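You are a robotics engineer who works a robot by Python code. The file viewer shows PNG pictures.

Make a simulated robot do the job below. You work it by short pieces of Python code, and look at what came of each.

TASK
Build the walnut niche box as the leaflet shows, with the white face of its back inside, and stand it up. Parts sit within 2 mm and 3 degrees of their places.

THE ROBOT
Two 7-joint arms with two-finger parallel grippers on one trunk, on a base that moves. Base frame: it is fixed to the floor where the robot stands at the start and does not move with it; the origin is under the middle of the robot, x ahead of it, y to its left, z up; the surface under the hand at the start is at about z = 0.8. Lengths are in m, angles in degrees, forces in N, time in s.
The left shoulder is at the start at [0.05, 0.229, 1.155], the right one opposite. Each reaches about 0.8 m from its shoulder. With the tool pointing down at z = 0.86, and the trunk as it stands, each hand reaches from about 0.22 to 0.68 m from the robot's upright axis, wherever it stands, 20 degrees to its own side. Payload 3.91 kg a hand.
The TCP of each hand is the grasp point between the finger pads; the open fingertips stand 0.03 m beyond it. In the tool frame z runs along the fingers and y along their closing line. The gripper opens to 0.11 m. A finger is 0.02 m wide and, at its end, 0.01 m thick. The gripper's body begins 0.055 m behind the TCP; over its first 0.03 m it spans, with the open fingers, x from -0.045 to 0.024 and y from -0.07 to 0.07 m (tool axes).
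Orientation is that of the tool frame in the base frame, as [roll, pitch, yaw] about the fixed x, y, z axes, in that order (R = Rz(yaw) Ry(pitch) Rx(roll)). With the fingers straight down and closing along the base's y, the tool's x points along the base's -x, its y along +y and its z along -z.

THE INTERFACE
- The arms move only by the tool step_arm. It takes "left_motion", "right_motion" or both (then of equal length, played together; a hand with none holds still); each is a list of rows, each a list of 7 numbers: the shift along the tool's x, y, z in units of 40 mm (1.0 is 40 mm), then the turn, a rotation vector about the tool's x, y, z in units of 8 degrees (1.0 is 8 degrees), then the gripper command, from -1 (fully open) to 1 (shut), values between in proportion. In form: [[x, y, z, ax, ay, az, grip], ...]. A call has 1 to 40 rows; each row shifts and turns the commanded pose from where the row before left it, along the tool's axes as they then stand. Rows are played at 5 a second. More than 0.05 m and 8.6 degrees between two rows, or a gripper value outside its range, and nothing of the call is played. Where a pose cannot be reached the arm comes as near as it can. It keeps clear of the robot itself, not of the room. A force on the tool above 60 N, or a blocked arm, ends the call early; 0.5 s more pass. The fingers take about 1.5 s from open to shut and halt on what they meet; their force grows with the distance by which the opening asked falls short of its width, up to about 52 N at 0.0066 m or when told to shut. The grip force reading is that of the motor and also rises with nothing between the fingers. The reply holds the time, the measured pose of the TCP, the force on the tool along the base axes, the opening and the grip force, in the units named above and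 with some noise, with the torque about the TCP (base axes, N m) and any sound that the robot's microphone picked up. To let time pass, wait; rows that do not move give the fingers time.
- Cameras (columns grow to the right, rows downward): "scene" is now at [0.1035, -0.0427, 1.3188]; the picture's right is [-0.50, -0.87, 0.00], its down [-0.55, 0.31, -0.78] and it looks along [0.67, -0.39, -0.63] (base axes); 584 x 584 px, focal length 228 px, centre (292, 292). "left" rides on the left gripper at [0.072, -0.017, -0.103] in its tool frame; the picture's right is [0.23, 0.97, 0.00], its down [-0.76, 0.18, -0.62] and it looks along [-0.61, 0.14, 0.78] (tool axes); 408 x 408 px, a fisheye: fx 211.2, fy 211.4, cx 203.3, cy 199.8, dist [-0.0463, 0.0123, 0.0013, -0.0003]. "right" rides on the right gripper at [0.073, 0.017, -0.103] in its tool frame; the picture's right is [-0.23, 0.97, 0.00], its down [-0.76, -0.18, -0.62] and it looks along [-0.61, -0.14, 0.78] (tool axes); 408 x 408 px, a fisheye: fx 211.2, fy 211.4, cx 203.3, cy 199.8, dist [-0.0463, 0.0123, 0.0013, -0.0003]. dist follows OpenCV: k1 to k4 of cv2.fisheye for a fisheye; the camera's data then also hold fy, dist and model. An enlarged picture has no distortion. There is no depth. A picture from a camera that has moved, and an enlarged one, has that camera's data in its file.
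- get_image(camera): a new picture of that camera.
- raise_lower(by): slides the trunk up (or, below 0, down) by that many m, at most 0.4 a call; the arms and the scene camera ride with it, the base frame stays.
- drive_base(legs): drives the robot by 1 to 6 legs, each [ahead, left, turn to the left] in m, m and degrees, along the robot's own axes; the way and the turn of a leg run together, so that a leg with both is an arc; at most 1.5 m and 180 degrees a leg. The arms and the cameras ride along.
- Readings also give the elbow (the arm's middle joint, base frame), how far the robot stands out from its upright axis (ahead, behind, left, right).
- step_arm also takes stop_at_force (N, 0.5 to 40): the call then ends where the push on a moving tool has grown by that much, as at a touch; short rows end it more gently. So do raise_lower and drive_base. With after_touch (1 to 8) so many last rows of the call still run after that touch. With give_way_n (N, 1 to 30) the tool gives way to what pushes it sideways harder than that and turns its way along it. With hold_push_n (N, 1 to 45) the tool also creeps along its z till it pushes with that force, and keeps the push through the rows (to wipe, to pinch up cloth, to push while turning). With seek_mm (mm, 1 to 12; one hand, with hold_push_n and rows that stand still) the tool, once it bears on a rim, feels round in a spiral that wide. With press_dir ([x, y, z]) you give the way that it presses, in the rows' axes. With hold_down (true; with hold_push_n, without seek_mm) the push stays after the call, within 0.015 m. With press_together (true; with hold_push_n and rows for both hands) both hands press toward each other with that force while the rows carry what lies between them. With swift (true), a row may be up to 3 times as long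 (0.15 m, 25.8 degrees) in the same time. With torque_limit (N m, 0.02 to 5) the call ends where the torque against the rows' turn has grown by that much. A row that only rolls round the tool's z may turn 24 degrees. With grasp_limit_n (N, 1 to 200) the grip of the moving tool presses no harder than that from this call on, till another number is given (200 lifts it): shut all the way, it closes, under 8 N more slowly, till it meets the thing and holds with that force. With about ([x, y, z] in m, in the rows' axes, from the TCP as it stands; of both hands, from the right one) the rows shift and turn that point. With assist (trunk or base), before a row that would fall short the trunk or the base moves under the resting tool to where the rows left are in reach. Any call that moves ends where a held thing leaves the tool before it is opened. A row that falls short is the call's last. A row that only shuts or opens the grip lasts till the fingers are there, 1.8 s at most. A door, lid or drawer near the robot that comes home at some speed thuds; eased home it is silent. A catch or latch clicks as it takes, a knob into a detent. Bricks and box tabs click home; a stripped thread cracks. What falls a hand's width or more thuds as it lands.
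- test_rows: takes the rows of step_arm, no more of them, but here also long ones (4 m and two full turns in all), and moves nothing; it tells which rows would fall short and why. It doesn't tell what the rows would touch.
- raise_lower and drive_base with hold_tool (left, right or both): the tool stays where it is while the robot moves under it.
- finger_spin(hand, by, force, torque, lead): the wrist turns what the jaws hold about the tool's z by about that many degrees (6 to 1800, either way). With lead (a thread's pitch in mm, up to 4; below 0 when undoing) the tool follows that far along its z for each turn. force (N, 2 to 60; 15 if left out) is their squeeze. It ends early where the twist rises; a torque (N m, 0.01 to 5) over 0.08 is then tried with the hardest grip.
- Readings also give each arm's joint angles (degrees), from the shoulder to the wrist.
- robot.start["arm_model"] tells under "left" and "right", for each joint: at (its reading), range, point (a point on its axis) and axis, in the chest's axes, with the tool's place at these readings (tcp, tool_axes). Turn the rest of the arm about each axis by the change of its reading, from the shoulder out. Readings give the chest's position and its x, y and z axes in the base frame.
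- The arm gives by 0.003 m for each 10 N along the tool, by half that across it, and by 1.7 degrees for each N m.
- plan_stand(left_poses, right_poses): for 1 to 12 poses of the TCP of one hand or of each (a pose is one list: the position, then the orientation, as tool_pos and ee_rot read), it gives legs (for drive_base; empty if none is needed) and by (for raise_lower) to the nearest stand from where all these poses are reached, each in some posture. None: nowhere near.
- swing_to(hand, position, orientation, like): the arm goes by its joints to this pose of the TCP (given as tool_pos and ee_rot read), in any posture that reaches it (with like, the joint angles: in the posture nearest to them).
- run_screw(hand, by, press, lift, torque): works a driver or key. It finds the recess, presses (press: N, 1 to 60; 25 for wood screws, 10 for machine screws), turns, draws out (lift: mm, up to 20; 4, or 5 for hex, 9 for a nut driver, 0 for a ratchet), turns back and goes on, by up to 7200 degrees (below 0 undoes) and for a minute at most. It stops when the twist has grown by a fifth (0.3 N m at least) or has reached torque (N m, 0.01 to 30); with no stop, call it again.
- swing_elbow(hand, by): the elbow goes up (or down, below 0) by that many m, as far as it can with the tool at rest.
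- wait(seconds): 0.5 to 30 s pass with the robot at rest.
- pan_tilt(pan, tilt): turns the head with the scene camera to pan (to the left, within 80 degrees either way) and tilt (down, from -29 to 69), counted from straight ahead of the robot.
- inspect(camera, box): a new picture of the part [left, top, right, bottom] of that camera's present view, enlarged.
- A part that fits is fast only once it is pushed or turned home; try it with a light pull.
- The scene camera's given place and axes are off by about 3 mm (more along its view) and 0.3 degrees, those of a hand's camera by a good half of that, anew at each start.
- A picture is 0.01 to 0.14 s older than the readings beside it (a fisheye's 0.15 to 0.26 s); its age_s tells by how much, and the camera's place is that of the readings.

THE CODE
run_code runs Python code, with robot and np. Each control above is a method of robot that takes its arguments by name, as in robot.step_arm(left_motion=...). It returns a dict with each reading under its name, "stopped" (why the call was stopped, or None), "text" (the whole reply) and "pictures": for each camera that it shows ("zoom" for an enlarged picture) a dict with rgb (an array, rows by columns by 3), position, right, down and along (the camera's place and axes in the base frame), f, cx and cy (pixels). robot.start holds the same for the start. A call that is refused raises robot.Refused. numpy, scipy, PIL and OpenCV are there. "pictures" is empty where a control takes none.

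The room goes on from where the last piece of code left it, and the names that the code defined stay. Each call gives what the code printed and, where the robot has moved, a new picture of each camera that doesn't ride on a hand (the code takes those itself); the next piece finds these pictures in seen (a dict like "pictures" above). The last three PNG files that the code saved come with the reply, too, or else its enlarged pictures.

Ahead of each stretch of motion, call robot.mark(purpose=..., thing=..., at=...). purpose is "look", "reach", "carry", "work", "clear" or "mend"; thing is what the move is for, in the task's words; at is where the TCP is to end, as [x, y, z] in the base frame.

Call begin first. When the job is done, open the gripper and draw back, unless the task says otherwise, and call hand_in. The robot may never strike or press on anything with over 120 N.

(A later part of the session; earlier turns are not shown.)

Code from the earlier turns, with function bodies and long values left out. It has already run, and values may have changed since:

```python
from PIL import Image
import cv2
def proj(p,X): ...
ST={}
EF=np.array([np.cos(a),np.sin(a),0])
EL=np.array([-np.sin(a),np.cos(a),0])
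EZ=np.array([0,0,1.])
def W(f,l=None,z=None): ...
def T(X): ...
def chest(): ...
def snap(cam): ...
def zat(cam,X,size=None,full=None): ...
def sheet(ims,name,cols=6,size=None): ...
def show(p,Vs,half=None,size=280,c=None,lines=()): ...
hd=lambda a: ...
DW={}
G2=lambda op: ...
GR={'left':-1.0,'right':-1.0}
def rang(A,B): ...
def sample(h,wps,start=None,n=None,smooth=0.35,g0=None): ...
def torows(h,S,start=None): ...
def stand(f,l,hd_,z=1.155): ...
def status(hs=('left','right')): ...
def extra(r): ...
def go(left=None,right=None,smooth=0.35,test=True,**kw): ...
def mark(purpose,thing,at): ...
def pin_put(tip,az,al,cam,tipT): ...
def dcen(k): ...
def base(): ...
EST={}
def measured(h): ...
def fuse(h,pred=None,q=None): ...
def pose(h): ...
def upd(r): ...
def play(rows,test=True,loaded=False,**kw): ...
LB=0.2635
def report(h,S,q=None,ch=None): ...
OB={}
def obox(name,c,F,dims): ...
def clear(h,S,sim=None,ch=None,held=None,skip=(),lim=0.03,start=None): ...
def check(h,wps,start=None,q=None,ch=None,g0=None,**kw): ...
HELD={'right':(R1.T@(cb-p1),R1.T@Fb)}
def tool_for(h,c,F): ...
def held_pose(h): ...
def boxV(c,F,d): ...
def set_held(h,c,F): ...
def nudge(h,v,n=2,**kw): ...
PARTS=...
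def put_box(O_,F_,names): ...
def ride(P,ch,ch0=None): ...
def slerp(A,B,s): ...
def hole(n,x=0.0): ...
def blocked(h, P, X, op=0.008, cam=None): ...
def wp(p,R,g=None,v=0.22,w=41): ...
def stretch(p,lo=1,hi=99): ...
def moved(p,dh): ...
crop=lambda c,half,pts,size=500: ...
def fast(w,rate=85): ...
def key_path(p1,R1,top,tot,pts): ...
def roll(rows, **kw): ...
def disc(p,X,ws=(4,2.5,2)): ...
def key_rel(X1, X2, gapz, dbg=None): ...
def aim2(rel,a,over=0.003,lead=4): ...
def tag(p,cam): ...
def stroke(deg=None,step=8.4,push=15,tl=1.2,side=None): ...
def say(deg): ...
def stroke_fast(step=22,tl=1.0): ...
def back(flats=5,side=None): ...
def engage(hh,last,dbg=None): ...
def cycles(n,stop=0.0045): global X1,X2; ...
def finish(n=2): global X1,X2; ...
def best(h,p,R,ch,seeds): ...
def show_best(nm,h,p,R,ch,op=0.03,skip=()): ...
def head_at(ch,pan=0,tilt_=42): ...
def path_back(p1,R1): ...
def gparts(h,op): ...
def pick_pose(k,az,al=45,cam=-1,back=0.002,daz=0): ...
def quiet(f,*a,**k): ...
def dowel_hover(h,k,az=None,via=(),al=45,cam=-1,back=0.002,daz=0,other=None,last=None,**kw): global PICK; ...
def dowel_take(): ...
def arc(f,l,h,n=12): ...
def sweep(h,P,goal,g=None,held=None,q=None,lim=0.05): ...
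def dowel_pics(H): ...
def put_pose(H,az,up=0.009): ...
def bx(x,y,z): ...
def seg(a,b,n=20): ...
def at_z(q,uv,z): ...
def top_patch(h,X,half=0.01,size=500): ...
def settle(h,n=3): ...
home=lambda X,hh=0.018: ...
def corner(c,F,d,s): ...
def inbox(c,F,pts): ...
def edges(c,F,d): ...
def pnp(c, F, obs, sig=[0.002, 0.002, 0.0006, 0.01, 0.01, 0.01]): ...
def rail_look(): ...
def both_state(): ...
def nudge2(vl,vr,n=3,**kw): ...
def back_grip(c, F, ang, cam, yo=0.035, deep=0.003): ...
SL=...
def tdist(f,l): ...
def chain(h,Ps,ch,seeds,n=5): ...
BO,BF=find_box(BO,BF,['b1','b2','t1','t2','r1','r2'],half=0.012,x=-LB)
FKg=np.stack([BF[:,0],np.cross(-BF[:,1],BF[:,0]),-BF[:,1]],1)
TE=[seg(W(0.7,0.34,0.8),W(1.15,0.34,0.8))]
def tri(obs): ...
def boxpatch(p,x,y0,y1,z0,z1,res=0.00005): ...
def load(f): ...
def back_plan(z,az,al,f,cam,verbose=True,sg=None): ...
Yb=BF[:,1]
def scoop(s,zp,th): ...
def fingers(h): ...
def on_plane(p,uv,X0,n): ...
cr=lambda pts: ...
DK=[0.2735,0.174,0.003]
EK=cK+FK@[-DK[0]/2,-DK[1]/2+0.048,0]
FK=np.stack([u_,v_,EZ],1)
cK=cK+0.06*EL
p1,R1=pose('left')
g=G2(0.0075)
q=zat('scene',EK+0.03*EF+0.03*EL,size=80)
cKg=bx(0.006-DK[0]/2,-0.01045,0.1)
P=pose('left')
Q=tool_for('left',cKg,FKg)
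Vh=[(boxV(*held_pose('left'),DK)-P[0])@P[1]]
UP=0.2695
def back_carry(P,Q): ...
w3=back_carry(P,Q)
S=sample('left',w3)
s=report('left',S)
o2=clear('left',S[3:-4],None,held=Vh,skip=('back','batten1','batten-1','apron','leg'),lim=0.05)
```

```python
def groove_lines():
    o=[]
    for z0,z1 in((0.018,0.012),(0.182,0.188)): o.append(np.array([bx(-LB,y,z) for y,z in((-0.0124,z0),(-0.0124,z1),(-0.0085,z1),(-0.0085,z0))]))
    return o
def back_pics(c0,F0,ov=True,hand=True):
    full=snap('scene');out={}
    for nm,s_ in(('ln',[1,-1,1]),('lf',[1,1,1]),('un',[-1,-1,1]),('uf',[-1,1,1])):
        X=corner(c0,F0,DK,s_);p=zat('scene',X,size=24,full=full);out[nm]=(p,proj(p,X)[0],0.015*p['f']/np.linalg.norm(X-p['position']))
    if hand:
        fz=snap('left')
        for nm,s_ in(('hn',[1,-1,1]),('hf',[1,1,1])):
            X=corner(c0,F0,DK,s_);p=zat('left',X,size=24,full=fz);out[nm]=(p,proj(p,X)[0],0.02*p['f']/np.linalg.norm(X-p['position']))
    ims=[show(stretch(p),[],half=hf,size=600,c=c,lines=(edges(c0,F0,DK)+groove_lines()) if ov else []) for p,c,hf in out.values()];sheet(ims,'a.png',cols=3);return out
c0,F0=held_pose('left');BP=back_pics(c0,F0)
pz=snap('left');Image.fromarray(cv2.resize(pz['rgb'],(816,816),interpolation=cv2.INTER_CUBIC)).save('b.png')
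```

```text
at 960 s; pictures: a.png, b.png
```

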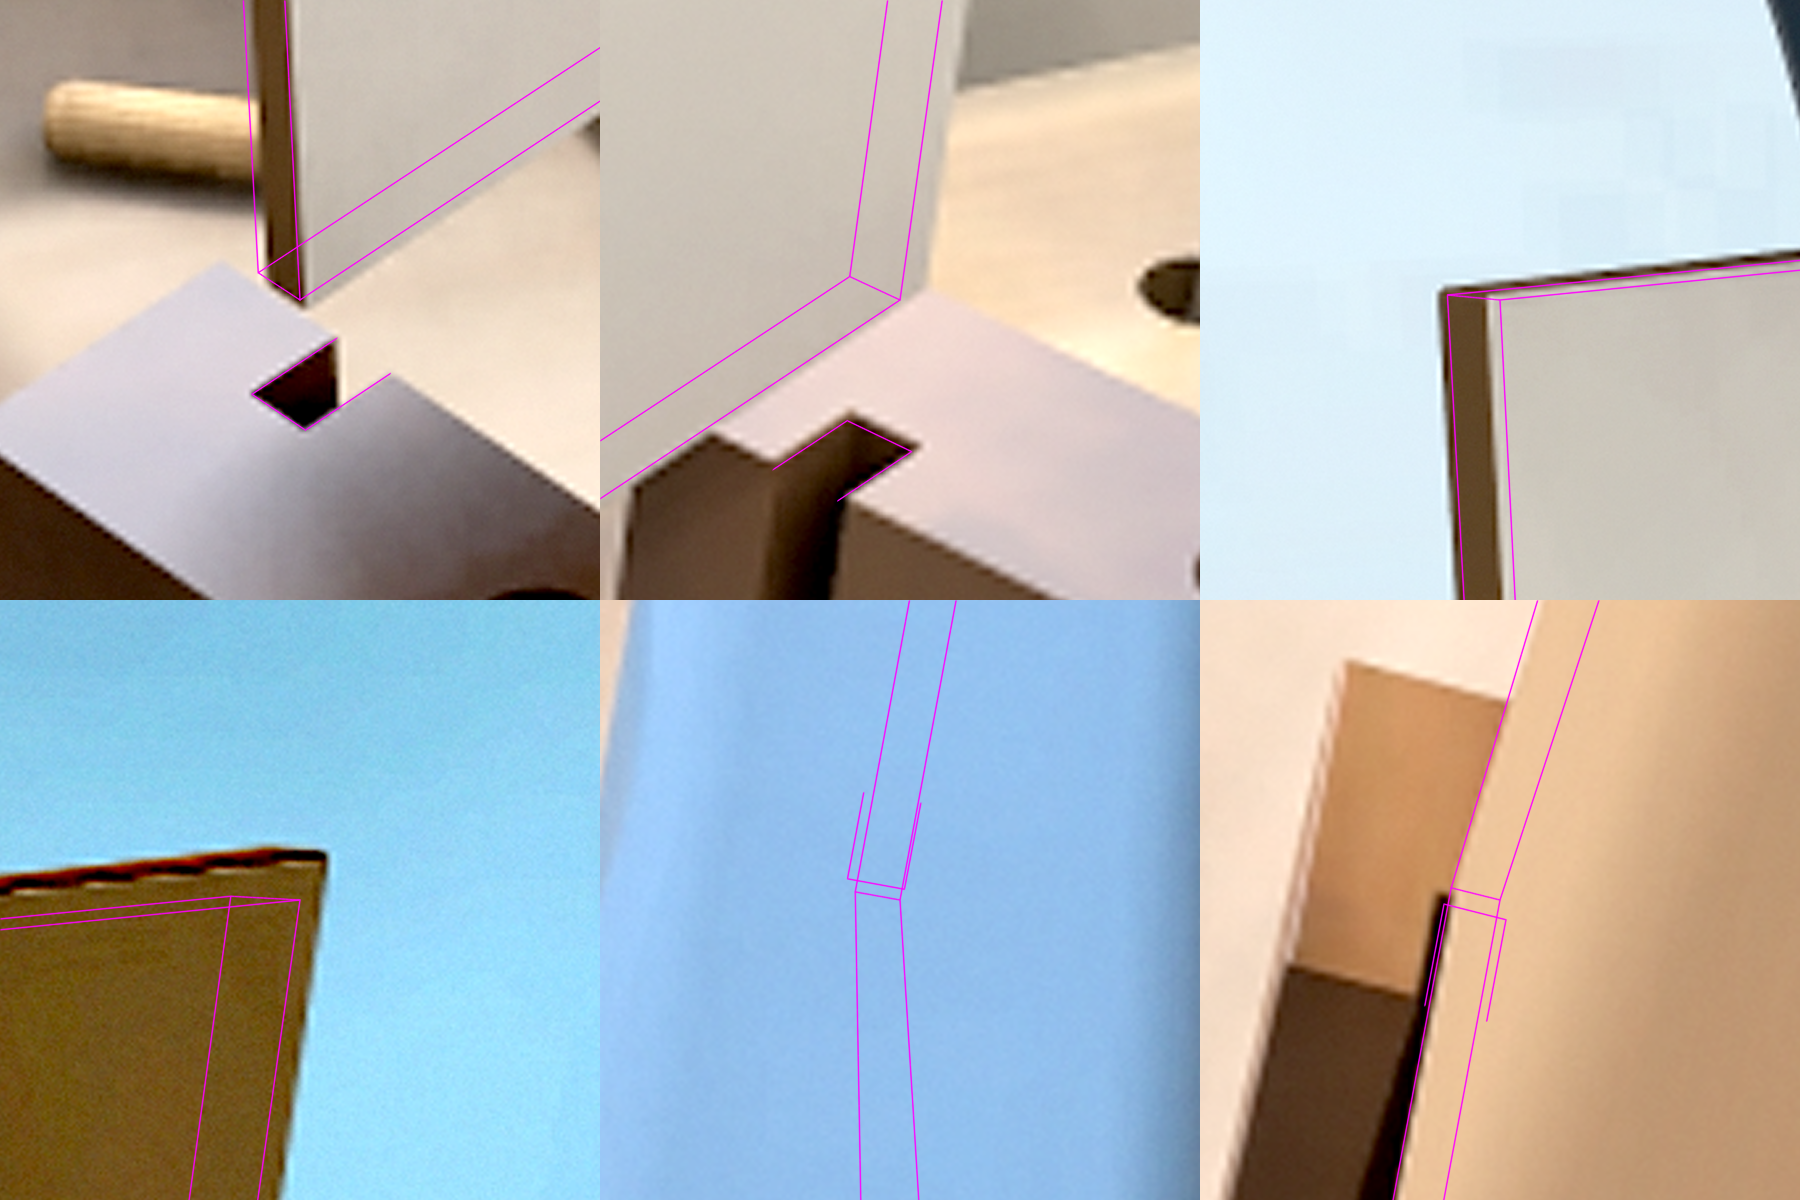

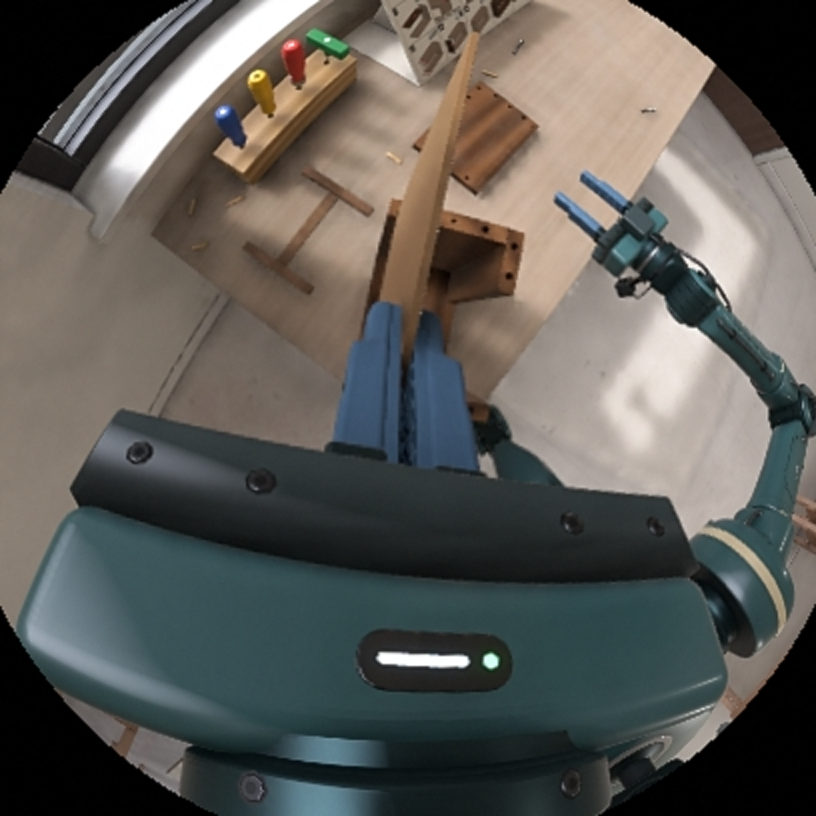

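```python
def back_solve(BP,pts,c0,F0,D=None,sig=[.0012,.0012,.0008,.01,.01,.01]):
    D=D or DK;hx=np.array(D)/2;key={'ln':[1,-1,1],'lf':[1,1,1],'un':[-1,-1,1],'uf':[-1,1,1]}
    obs=[(BP[k][0],hx*key[k],crop(BP[k][1],BP[k][2],[uv],600)[0],0.15) for k,uv in pts.items()]
    c,F=pnp(c0,F0,obs,sig=sig)
    for k,s_ in(('lower near',[1,-1,0]),('lower far',[1,1,0]),('upper near',[-1,-1,0])): print('  ',k,np.round((BF.T@(c+F@(hx*s_)-BO)+[LB,0.01045,0])*1000,2))
    return c,F
pts=dict(ln=(306,306),lf=(329,289),un=(287,296),uf=(327,262))
for D in([0.2735,0.174,0.003],[0.2745,0.175,0.003],[0.2735,0.175,0.003],[0.2745,0.176,0.003]): print(D);c1,F1=back_solve(BP,pts,c0,F0,D)
```

```text
[0.2735, 0.174, 0.003]
pnp shift [-1.57  0.19  0.73] rot [-0.25 -0.22 -0.29] res [ 0.5 -0.8 -0.4  0.8 -0.1  0.3 -0.  -0.2]
   lower near [-8.32 -0.61 12.37]
   lower far [-10.09  -1.03 186.36]
   upper near [-281.81   -0.07    9.6 ]
[0.2745, 0.175, 0.003]
pnp shift [-0.15 -0.48  0.14] rot [-0.23 -0.2  -0.21] res [ 0.3 -0.1 -0.3  0.2 -0.1 -0.   0.1 -0. ]
   lower near [-7.26  0.21 13.06]
   lower far [ -8.96   0.01 188.05]
   upper near [-281.74    0.82   10.38]
[0.2735, 0.175, 0.003]
pnp shift [-1.25 -0.02  0.69] rot [-0.21 -0.15 -0.1 ] res [-0.1  0.6  0.2 -1.1 -0.2 -0.4  0.1  0.8]
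   lower near [-8.38 -0.82 12.03]
   lower far [ -9.94  -0.67 187.03]
   upper near [-281.87   -0.04    9.59]
[0.2745, 0.176, 0.003]
pnp shift [ 0.17 -0.69  0.09] rot [-0.19 -0.12 -0.03] res [-0.4  1.3  0.4 -1.7 -0.3 -0.7  0.2  1. ]
   lower near [-7.31 -0.   12.72]
   lower far [ -8.82   0.37 188.71]
   upper near [-281.8     0.84   10.37]
at 960 s; pictures: none, as the robot has not moved
```

```python
DK=[0.2745,0.175,0.003];c1,F1=back_solve(BP,pts,c0,F0);set_held('left',c1,F1);cKg=bx(0.006-DK[0]/2,-0.01045,0.1002)
mark('work','back',tool_for('left',cKg,FKg)[0])
nudge('left',BF@np.array([0.0058,-0.0001,-0.00035]),n=2);upd(robot.wait(seconds=0.8));print(np.round(T(ST['left_force']),1))
c0,F0=held_pose('left');BP=back_pics(c0,F0)
```

```text
pnp shift [-0.15 -0.48  0.14] rot [-0.23 -0.2  -0.21] res [ 0.3 -0.1 -0.3  0.2 -0.1 -0.   0.1 -0. ]
   lower near [-7.26  0.21 13.06]
   lower far [ -8.96   0.01 188.05]
   upper near [-281.74    0.82   10.38]
>>  stops so far: 1
[-1.2  0.4 -0.1]
at 961 s; pictures: scene, a.png
```

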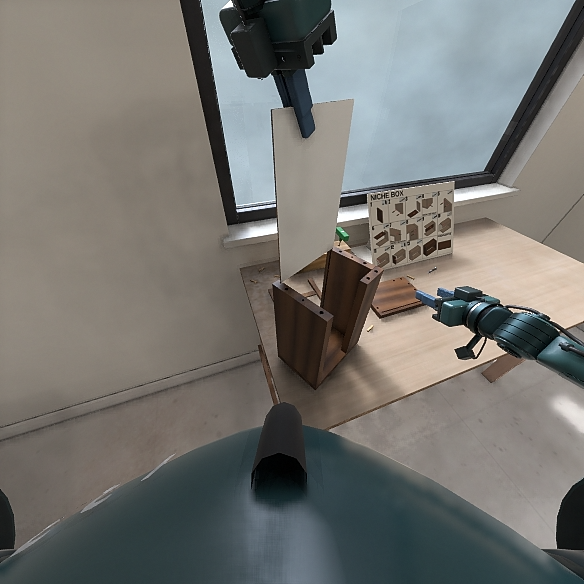

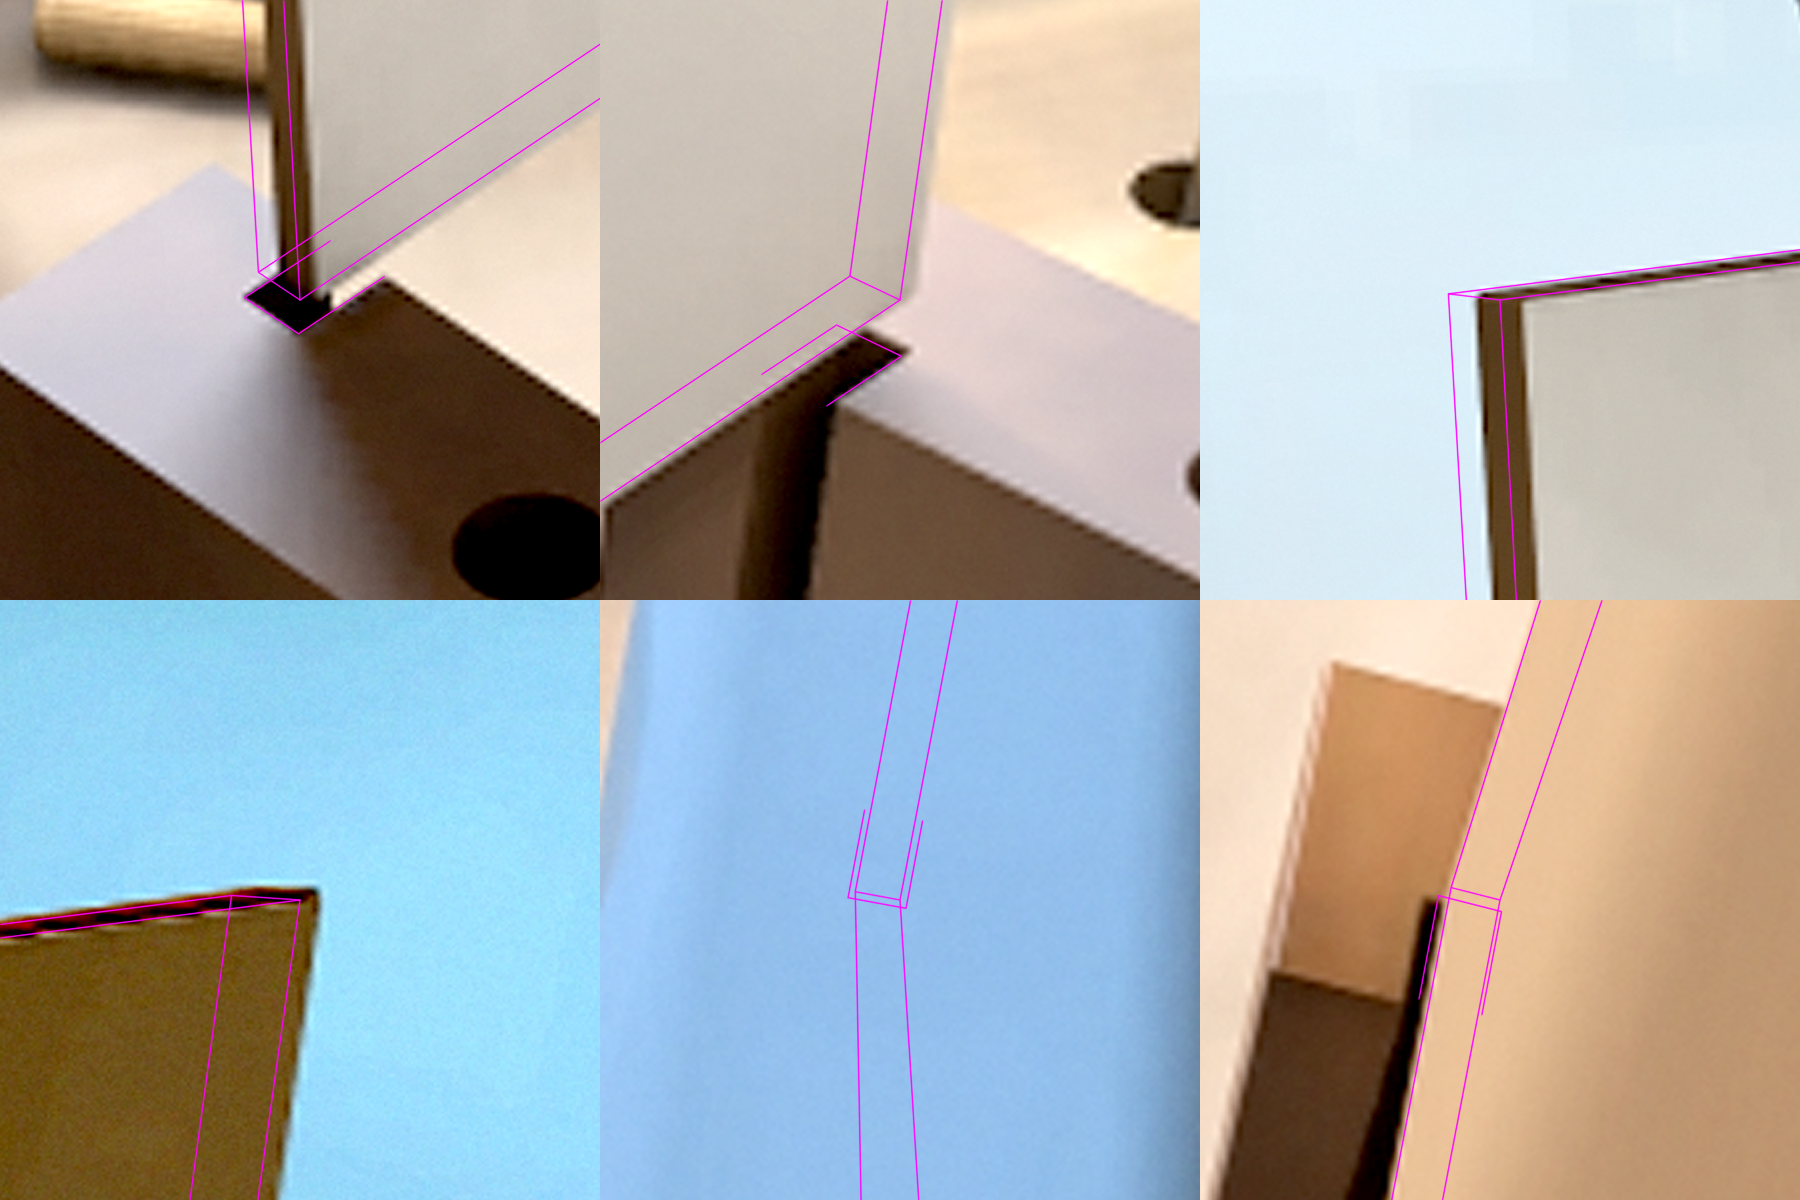

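```python
c1,F1=back_solve(BP,dict(ln=(318,299),lf=(315,297),un=(324,301),uf=(319,299)),c0,F0);set_held('left',c1,F1)
hx=np.array(DK)/2;ln=BF.T@(c1+F1@(hx*[1,-1,0])-BO);lf=BF.T@(c1+F1@(hx*[1,1,0])-BO)
d=np.array([0,-0.01045-(ln[1]+lf[1])/2,0.1002-(ln[2]+lf[2])/2]);print(d*1000)
nudge('left',BF@d,n=1);upd(robot.wait(seconds=0.8));c0,F0=held_pose('left');BP=back_pics(c0,F0)
```

```text
pnp shift [-0.15 -0.82 -0.  ] rot [-0.01 -0.02  0.08] res [ 0.1  0.  -0.1 -0.1 -0.1 -0.1  0.1  0.1]
   lower near [-1.44 -0.48 13.4 ]
   lower far [ -3.18  -0.45 188.39]
   upper near [-275.92    0.06   10.67]
[ 0.     0.465 -0.698]
>>  stops so far: 1
at 963 s; pictures: scene, a.png
```

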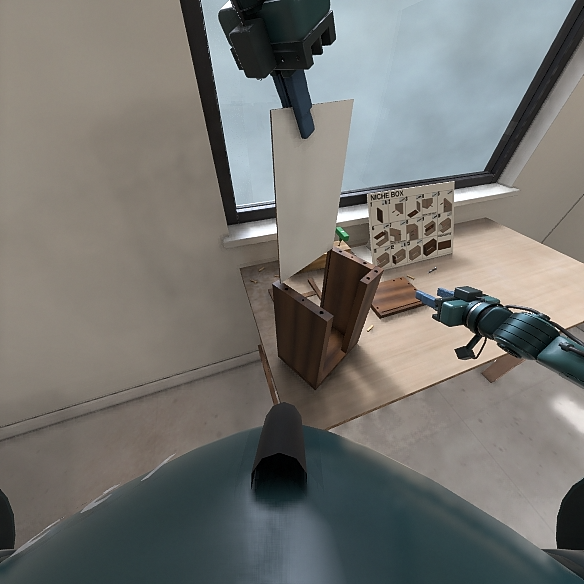

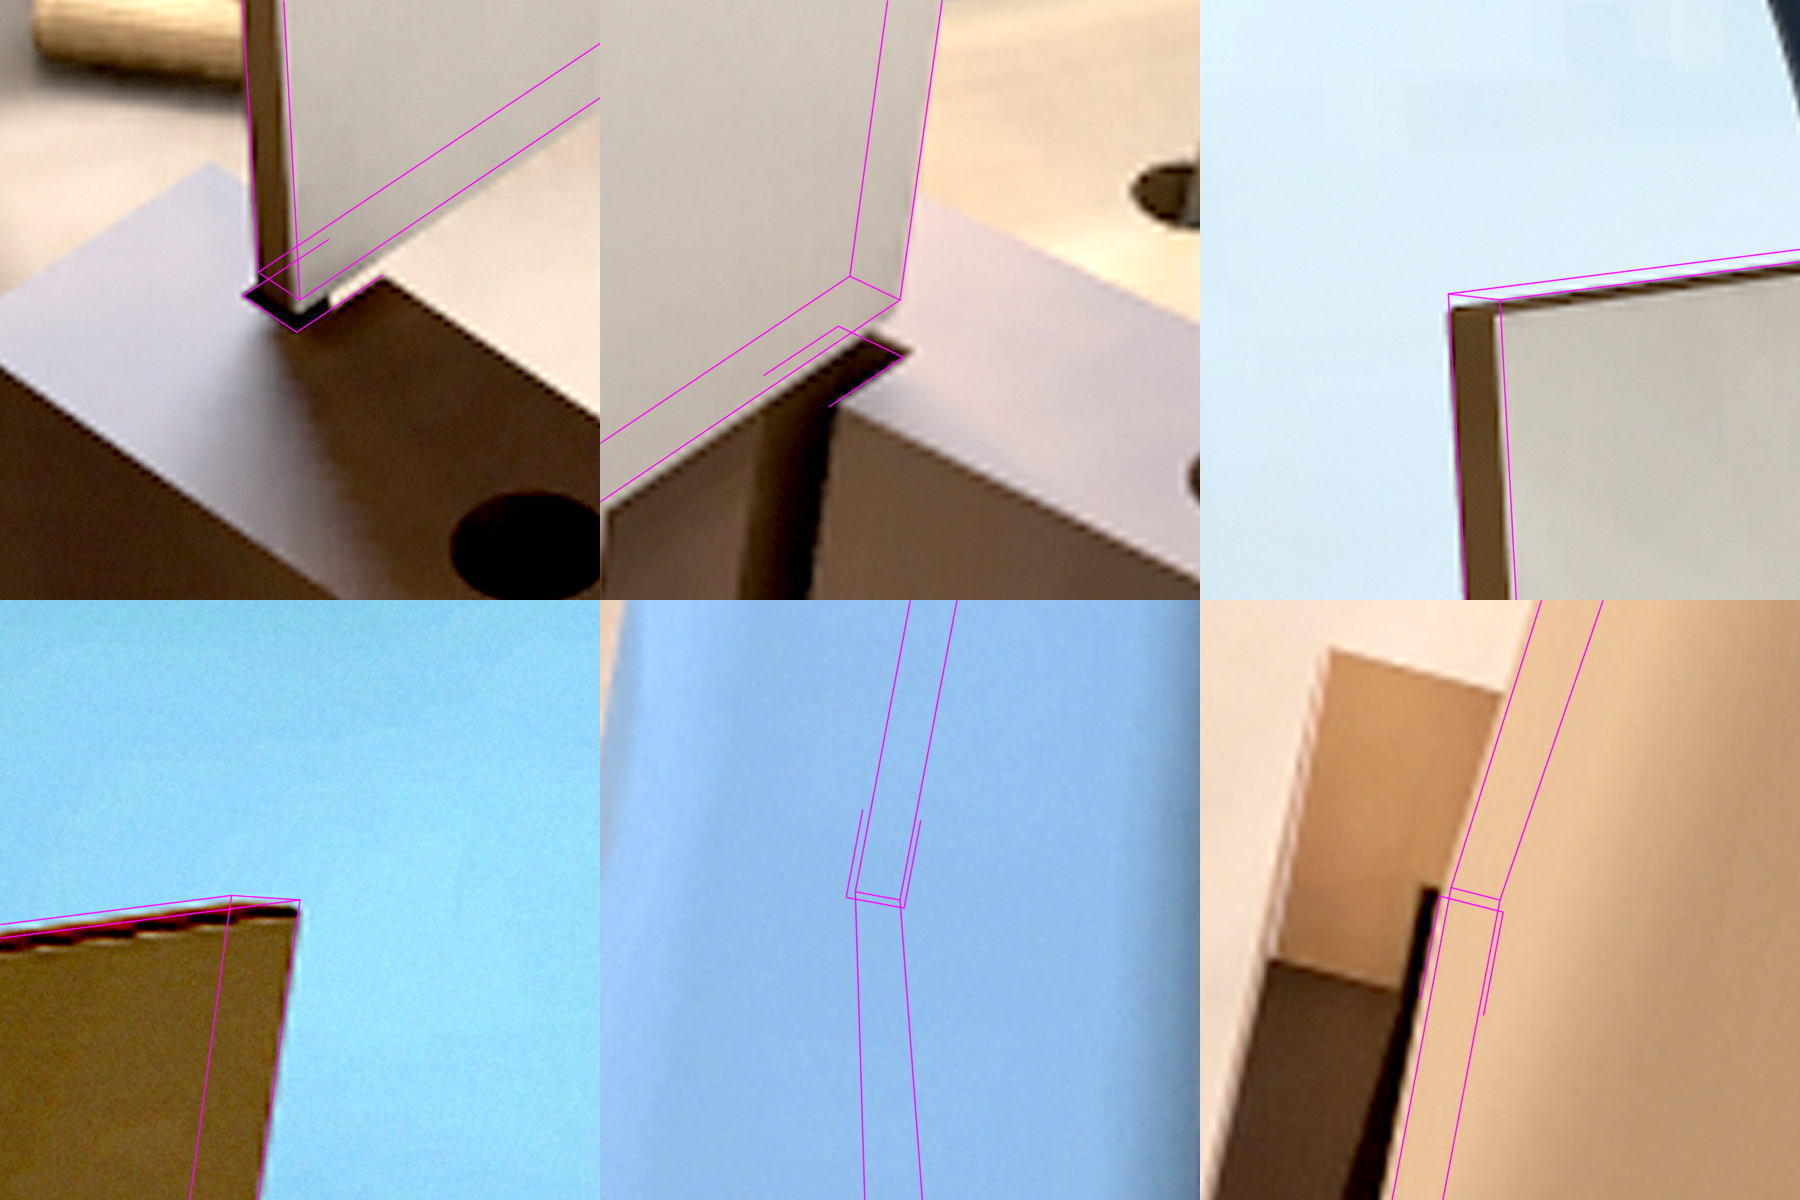

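```python
c1,F1=back_solve(BP,dict(ln=(296,314),lf=(294,313),un=(295,317),uf=(299,316)),c0,F0);set_held('left',c1,F1)
F00=np.array(ST['left_force'])
r=go(left=[wp(pose('left')[0]+BF@[0.0005,0.0003,0],pose('left')[1],v=0.003),wp(pose('left')[0]+BF@[0.008,0.0003,0],pose('left')[1],v=0.008)],smooth=0.1,loaded=True,stop_at_force=5);print(r['stopped']);upd(robot.wait(seconds=0.5));print(np.round(BF.T@ST['left_force'],1),np.round(BF.T@ST['left_wrist_torque'],2))
c0,F0=held_pose('left');BP=back_pics(c0,F0)
```

```text
pnp shift [-0.55  0.4  -0.42] rot [ 0.01 -0.06  0.  ] res [-0.4 -0.1  0.3  0.   0.3  0.1 -0.3 -0.1]
   lower near [-0.98 -0.2  12.15]
   lower far [ -2.78  -0.16 187.14]
   upper near [-275.47    0.09    9.32]
>>  stops so far: 1
None
[ 1.5 -0.5 -0.4] [ 0.02  0.03 -0.07]
at 965 s; pictures: scene, a.png
```

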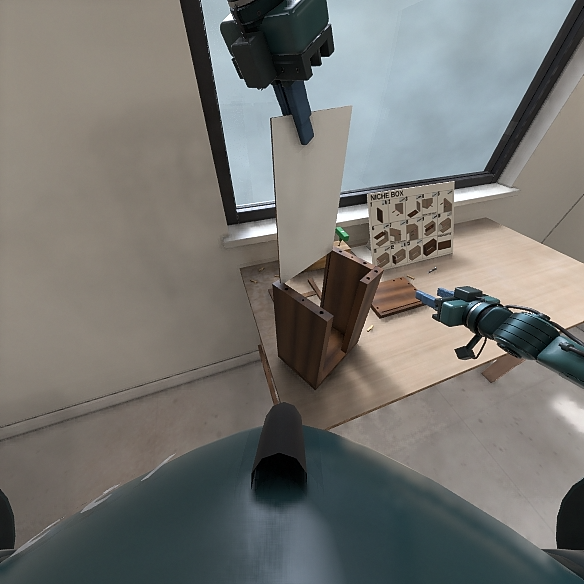

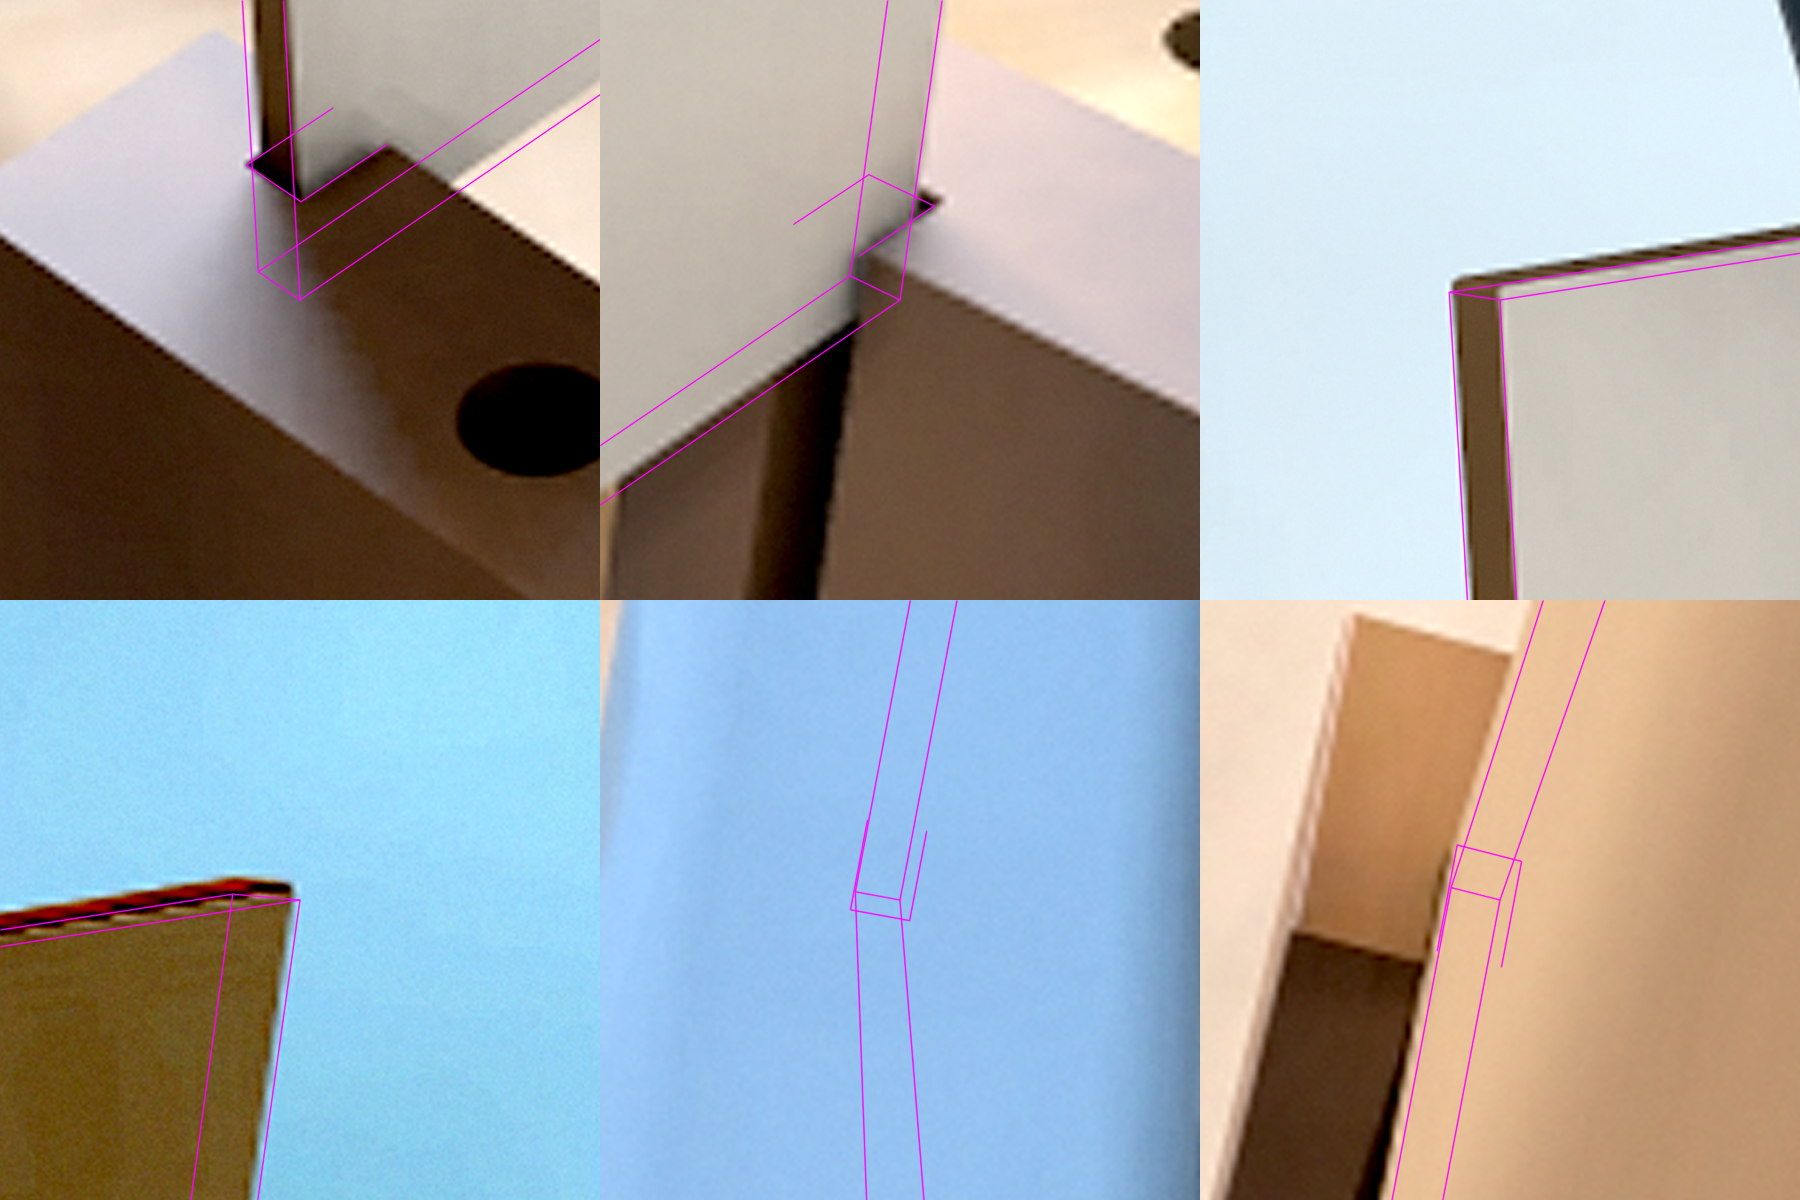

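```python
Q=tool_for('left',cKg,FKg);p1,R1=pose('left');print(np.round(BF.T@(p1-Q[0])*1000,1),round(rang(R1,Q[1]),2))
s=check('left',[wp(*Q)],lim=0.02)
for up,v in((0.215,0.05),(0.11,0.08),(0.014,0.08)):
    w=[wp(Q[0]+up*EZ,Q[1],v=v)]
    if up>0.2: w=[wp(Q[0]+0.25*EZ,Q[1],v=0.025)]+w
    r=go(left=w,smooth=0.3,loaded=True);F=BF.T@ST['left_force'];print(up,np.round(F,1),np.round(BF.T@ST['left_wrist_torque'],2),np.round(BF.T@(measured('left')[0]-Q[0])*1000,1),np.round(ST['left_joint angles']))
    if r['stopped'] or np.linalg.norm(F)>7: break
```

```text
[-263.     0.4   -3.3] 0.59
left n 8 err 0.0 margin 13 elbow z min 1.41 q end [129, 10, -134, 101, -69, 29, 32]
left clear: all > 20
>>  stops so far: 1
0.215 [ 0.7 -0.7 -0. ] [ 0.09 -0.02 -0.17] [-214.4   -0.6    0.8] [ 145.   12. -125.   84.  -39.   57.    9.]
>>  stops so far: 1
0.11 [ 1.5  0.1 -0.1] [ 0.01  0.   -0.14] [-109.5    0.4    0.8] [ 141.   10. -132.   96.  -45.   40.   15.]
>>  stops so far: 1
0.014 [-0.7 -3.2 -1. ] [ 0.15 -0.02 -0.03] [-14.    0.5   2.4] [ 129.   10. -132.  100.  -67.   32.   30.]
at 972 s; pictures: scene
```

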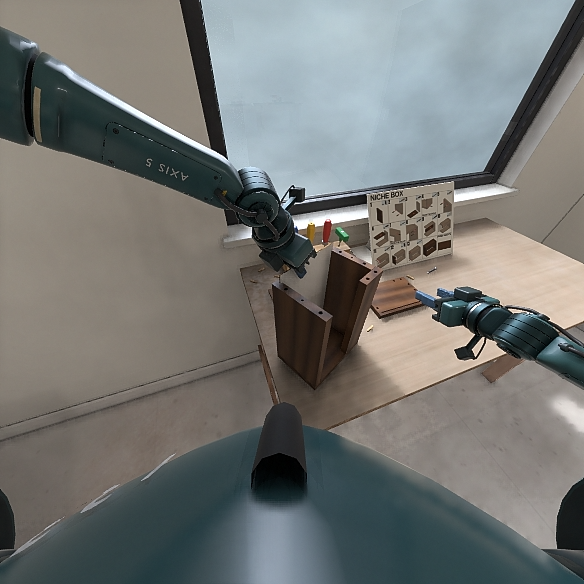

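```python
r=go(left=[wp(Q[0]-0.0005*Yb-0.004*EZ,Q[1],v=0.015)],smooth=0.1,loaded=True,stop_at_force=9);print(r['stopped']);upd(robot.wait(seconds=0.5))
print(np.round(BF.T@ST['left_force'],1),np.round(BF.T@(measured('left')[0]-Q[0])*1000,1))
ims=[]
for s_ in([-1,-1,1],[-1,1,1]):
    X=corner(cKg,FKg,DK,s_);p=zat('scene',X,size=24);ims.append(show(stretch(p),[],half=0.015*p['f']/np.linalg.norm(X-p['position']),size=600,c=proj(p,X)[0],lines=edges(cKg,FKg,DK)+groove_lines()))
sheet(ims,'a.png',cols=2)
```

```text
>>  stops so far: 1
None
[-5.3  3.5 -2.7] [-0.8  0.7  0.3]
at 974 s; pictures: scene, a.png
```

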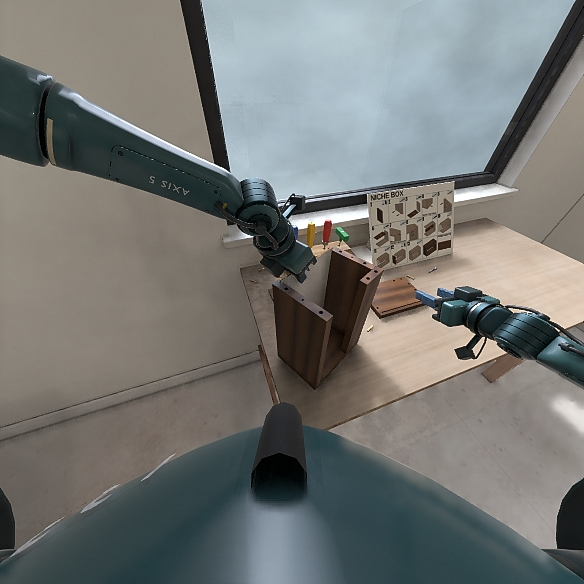

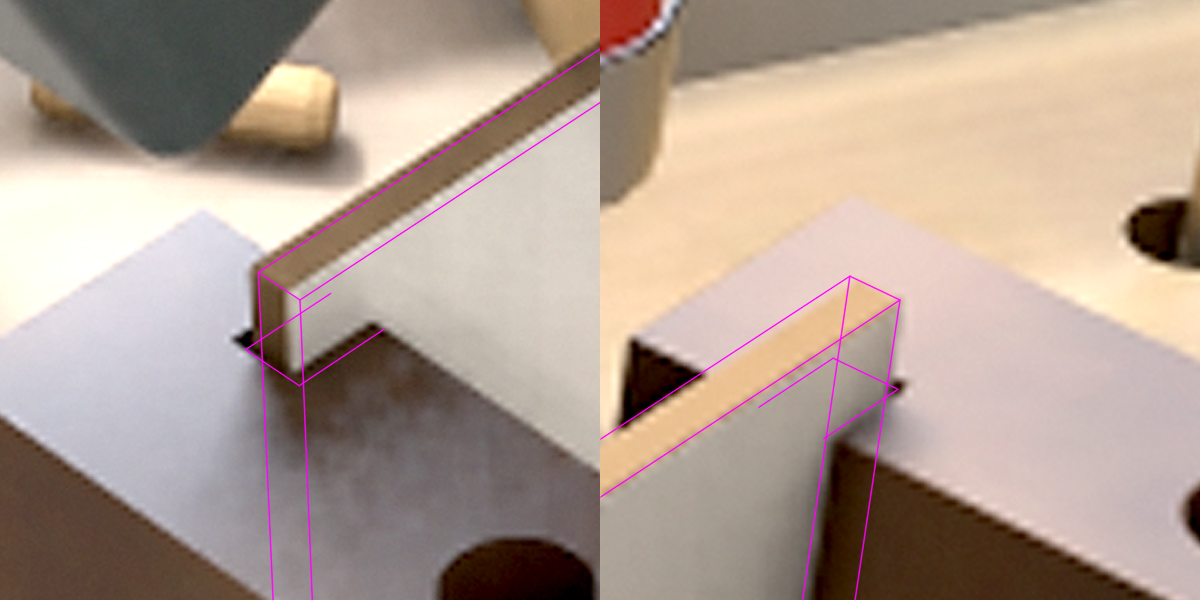

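```python
PARTS['back']=(0.006-0.2745,0.006,-0.012,-0.009,0.0125,0.1875);put_box(BO,BF,['A','bot','top','rail','back'])
obox('rest',cK*0+W(0.912,0.174,0.8072),FK,[0.185,0.16,0.0145]);OB.pop('batten1');OB.pop('batten-1')
import io,contextlib
def quiet(f,*a,**k):
    with contextlib.redirect_stdout(io.StringIO()): return f(*a,**k)
def worst(h,P,q,ch,op=0.028,skip=()):
    o=quiet(clear,h,[(*P,G2(op))],dict(q=[q]),ch,lim=0.05,skip=tuple(skip)+(('finger','table'),'apron'));o=sorted(o.items(),key=lambda kv:kv[1][0])[:2]
    return ['%s-%s %.0f'%(k[0],k[1],v[0]*1000) for k,v in o]
CC=(0.57,0.70,-83);chC=stand(*CC,z=1.19)
print([round(np.hypot(b[0]-0.55,b[1]-0.325),3) for b in arc(*CC)])
for k in(1,2,3):
    for az in(DW[k][2],DW[k][2]-180):
        for al in(20,35):
            for cam in(1,-1):
                P=pick_pose(k,az,al,cam)[:2];b=best('left',*P,chC,SL[:6])
                print(k,round(az),al,cam,None if b is None else (round(b[2]),np.round(b[0]).astype(int).tolist(),worst('left',P,b[0],chC)))
```

```text
[np.float64(0.301), np.float64(0.304), np.float64(0.308), np.float64(0.313), np.float64(0.318), np.float64(0.325), np.float64(0.332), np.float64(0.34), np.float64(0.349), np.float64(0.357), np.float64(0.366), np.float64(0.376)]
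1 -61 20 1 (48, [53, 69, -74, 85, -116, 55, 45], ['body-sill 0', 'camera-sill 12'])
1 -61 20 -1 (55, [40, 67, -56, 85, 59, -60, 42], ['body-sill 0', 'finger-leg 20'])
1 -61 35 1 (49, [43, 73, -71, 95, 39, -45, -114], ['body-sill 12', 'finger-leg 20'])
1 -61 35 -1 (49, [30, 71, -54, 95, 38, -47, 61], ['body-sill 12', 'finger-leg 20'])
1 -241 20 1 None
1 -241 20 -1 None
1 -241 35 1 None
1 -241 35 -1 None
2 45 20 1 (29, [71, 53, -94, 77, 74, -86, -25], ['finger-leg 20', 'finger-rest 46'])
2 45 20 -1 (31, [74, 53, -100, 77, -103, 84, -24], ['finger-leg 20', 'finger-rest 46'])
2 45 35 1 (20, [75, 42, -105, 67, 75, -95, -23], ['finger-leg 20', 'body-rack 33'])
2 45 35 -1 (22, [78, 42, -110, 67, -102, 93, -23], ['finger-leg 20', 'body-rack 33'])
2 -135 20 1 (58, [37, 73, -58, 86, -87, 56, -49], ['body-sill 15', 'finger-leg 20'])
2 -135 20 -1 (58, [52, 75, -76, 86, 98, -52, -49], ['body-sill 15', 'camera-sill 16'])
2 -135 35 1 (62, [17, 74, -38, 82, -68, 49, -68], ['body-sill -6', 'wrist-sill -4'])
2 -135 35 -1 (62, [52, 79, -83, 82, -53, 41, 105], ['body-sill -6', 'wrist-sill -4'])
3 61 20 1 (21, [71, 24, -83, 23, 72, -90, -36], ['body-drivers -17', 'finger-rack -8'])
3 61 20 -1 (20, [73, 24, -93, 22, -99, 88, -36], ['body-drivers -17', 'finger-rack -8'])
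3 61 35 1 None
3 61 35 -1 None
3 -119 20 1 (58, [55, 59, -70, 70, -92, 57, -31], ['camera-drivers 3', 'finger-rack 19'])
3 -119 20 -1 (60, [58, 60, -75, 70, 90, -55, -31], ['finger-rack 19', 'body-sill 24'])
3 -119 35 1 (70, [38, 63, -53, 73, -83, 45, -43], ['body-sill 9', 'wrist-sill 19'])
3 -119 35 -1 (68, [35, 62, -47, 73, 93, -47, -43], ['body-sill 9', 'wrist-sill 19'])
at 974 s; pictures: none, as the robot has not moved
```

```python
camC=W(CC[0],CC[1],1.39-0.043)+0.11*hd(CC[2])
for n in('b1','b2','t1','r2','t2'):
    for az in(-140,-120,-100,-60):
        o=[]
        for al,cam in((20,-1),(25,1),(45,1),(45,-1)):
            tipT=pick_pose(1,0,al,cam)[2];P=pin_put(hole(n,-LB)+0.005*EZ,az,al,cam,tipT);b=best('left',*P,chC,SL[:4])
            o.append('none' if b is None else '%d/%d m%.0f q4 %d'%(al,cam,b[2],b[0][3]))
        print(n,az,o,round(blocked('left',P,hole(n,-LB)+0.01*EZ,cam=camC)*1000))
```

```text
b1 -140 ['20/-1 m7 q4 136', '25/1 m8 q4 135', '45/1 m15 q4 128', '45/-1 m12 q4 128'] 33
b1 -120 ['none', 'none', '45/1 m9 q4 135', '45/-1 m9 q4 135'] 8
b1 -100 ['none', 'none', '45/1 m8 q4 136', '45/-1 m8 q4 136'] 0
b1 -60 ['20/-1 m15 q4 126', '25/1 m15 q4 126', '45/1 m22 q4 121', '45/-1 m22 q4 121'] 0
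b2 -140 ['20/-1 m16 q4 128', '25/1 m17 q4 127', '45/1 m26 q4 118', '45/-1 m22 q4 118'] 18
b2 -120 ['20/-1 m9 q4 134', '25/1 m10 q4 133', '45/1 m21 q4 123', '45/-1 m21 q4 123'] 0
b2 -100 ['20/-1 m11 q4 132', '25/1 m12 q4 131', '45/1 m22 q4 121', '45/-1 m22 q4 121'] 0
b2 -60 ['20/-1 m10 q4 107', '25/1 m13 q4 106', '45/1 m21 q4 102', '45/-1 m21 q4 102'] 0
t1 -140 ['20/-1 m20 q4 95', '25/1 m49 q4 94', '45/1 m54 q4 88', '45/-1 m9 q4 88'] 52
t1 -120 ['20/-1 m34 q4 110', '25/1 m35 q4 108', '45/1 m45 q4 99', '45/-1 m11 q4 99'] 25
t1 -100 ['20/-1 m27 q4 117', '25/1 m28 q4 115', '45/1 m40 q4 104', '45/-1 m40 q4 104'] 9
t1 -60 ['20/-1 m18 q4 105', '25/1 m17 q4 104', '45/1 m26 q4 95', '45/-1 m28 q4 95'] 0
r2 -140 ['20/-1 m18 q4 97', '25/1 m47 q4 96', '45/1 m55 q4 87', '45/-1 m5 q4 87'] 35
r2 -120 ['20/-1 m35 q4 108', '25/1 m36 q4 107', '45/1 m48 q4 96', '45/-1 m48 q4 96'] 6
r2 -100 ['20/-1 m32 q4 111', '25/1 m34 q4 109', '45/1 m42 q4 98', '45/-1 m46 q4 98'] 5
r2 -60 ['20/-1 m16 q4 90', '25/1 m17 q4 89', '45/1 m25 q4 82', '45/-1 m26 q4 82'] 8
t2 -140 ['20/-1 m18 q4 90', '25/1 m54 q4 89', '45/1 m55 q4 81', '45/-1 m9 q4 81'] 43
t2 -120 ['20/-1 m40 q4 104', '25/1 m41 q4 102', '45/1 m52 q4 91', '45/-1 m52 q4 91'] 14
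t2 -100 ['20/-1 m35 q4 109', '25/1 m37 q4 107', '45/1 m44 q4 95', '45/-1 m46 q4 95'] 12
t2 -60 ['20/-1 m19 q4 91', '25/1 m18 q4 90', '45/1 m26 q4 82', '45/-1 m28 q4 82'] 1
at 974 s; pictures: none, as the robot has not moved
```

```python
p1,R1=measured('left');EST['left']=(pose('left')[0],pose('left')[1]);pc,Rc=pose('left')
mark('clear','back',pc-0.07*R1[:,2]);g=G2(0.02)
d=Rc.T@(Q[0]+0.0005*Yb-pc)/0.04
rows=[list(d)+[0,0,0,1.0],[0,0,0,0,0,0,g]]+[[0,0,-x,0,0,0,g] for x in(0.25,0.5,0.6,0.4)]
play({'left':rows},loaded=True);settle('left');status(['left'])
CC=(0.57,0.715,-83);print([round(float(np.hypot(b[0]-0.55,b[1]-0.325)),3) for b in arc(*CC)])
o1=sweep('left',pose('left'),CC);o2=sweep('right',pose('right'),CC)
```

```text
>>  stops so far: 1
left T [ 712.7  276.6 1145. ] z [ 0.217 -0.418 -0.882] x [ 0.393 -0.79   0.471] F [-0.4  0.8 -0.7] M [-0.02 -0.03 -0.01] w 0.0204 gf 0.0 q [132, 20, -125, 106, -70, 41, 32] el [0.63 0.63 1.42]
[0.301, 0.305, 0.31, 0.316, 0.324, 0.332, 0.341, 0.35, 0.36, 0.37, 0.38, 0.391]
left clear: finger-xback 27@1, finger-xbot 32@9
right clear: all > 50
at 976 s; pictures: scene
```

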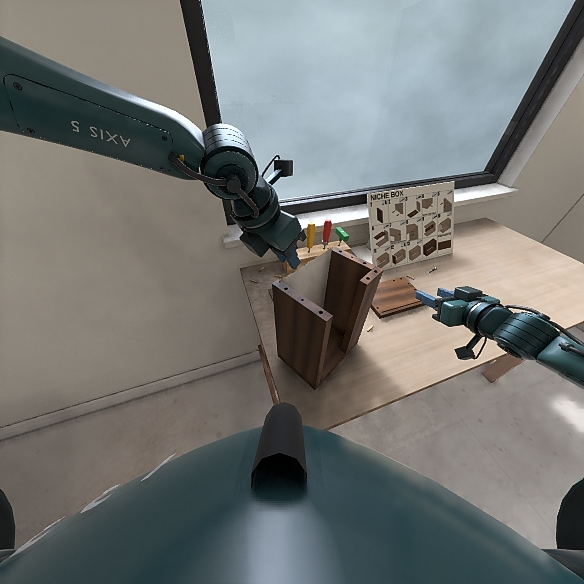

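```python
def legs_for(pts):
    (f0,l0),h0=base();out=[]
    for f,l,h_ in pts:
        th=np.radians(h_-h0);a=np.radians(h0);d=np.array([[np.cos(a),np.sin(a)],[-np.sin(a),np.cos(a)]])@np.array([f-f0,l-l0])
        if abs(th)>1e-3: d=np.linalg.solve(np.array([[np.sin(th),-(1-np.cos(th))],[1-np.cos(th),np.sin(th)]])/th,d)
        out.append([float(d[0]),float(d[1]),float(h_-h0)]);f0,l0,h0=f,l,h_
    return out
def route(pts):
    r=upd(robot.drive_base(legs=legs_for(pts)));extra(r)
    for k in('left','right'): fuse(k)
    print('base',np.round(base()[0],4),round(base()[1],1),r['stopped']);return r
def route_sweep(h,pts,held=None,P=None,lim=0.05):
    z=chest()[0][2];b0=(*base()[0],base()[1]);c0=stand(*b0,z=z);B=[b0]
    for (dx,dy,dt) in legs_for(pts):
        f,l,h_=B[-1];n=10
        for i in range(n):
            a=np.radians(h_+dt/n/2);f+=(np.cos(a)*dx-np.sin(a)*dy)/n;l+=(np.sin(a)*dx+np.cos(a)*dy)/n;h_+=dt/n;B.append((f,l,h_))
    print('leg distance',round(min(np.hypot(max(0.55-b[0],0),max(b[1]-0.325,0.265-b[1],0)) for b in B[1:]),3),end=' ')
    return clear(h,[(*ride(P or pose(h),stand(*b,z=z),c0),GR[h]) for b in B],None,held=held,lim=lim)
pts=[(0.30,0.59,-42),CC];route_sweep('left',pts);route_sweep('right',pts)
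mark('reach','dowel',dcen(2));r=route(pts);status()
p=snap('scene');Image.fromarray(cv2.resize(p['rgb'],(1168,1168),interpolation=cv2.INTER_CUBIC)).save('s.png')
```

```text
leg distance 0.307 left clear: finger-xback 27@2, finger-xbot 32@6
leg distance 0.307 right clear: all > 50
>>  stops so far: 1
base [0.5823 0.7276] -82.6 None
left T [ 649.9  259.2 1143.7] z [-0.278 -0.379 -0.883] x [-0.533 -0.704  0.47 ] F [-0.2  0.4  0.5] M [ 0.04 -0.   -0.05] w 0.0204 gf 0.1 q [132, 20, -125, 106, -70, 41, 32] el [0.93 0.49 1.42]
right T [291.6 181.1 997.9] z [ 0.269 -0.867 -0.419] x [-0.122  0.401 -0.908] F [ 0.4  0.1 -0.4] M [ 0.04 -0.01  0.01] w 0.0494 gf 0.0 q [-2, 70, -16, 116, 21, -27, 49] el [0.07 0.59 1.11]
at 981 s; pictures: scene, s.png
```

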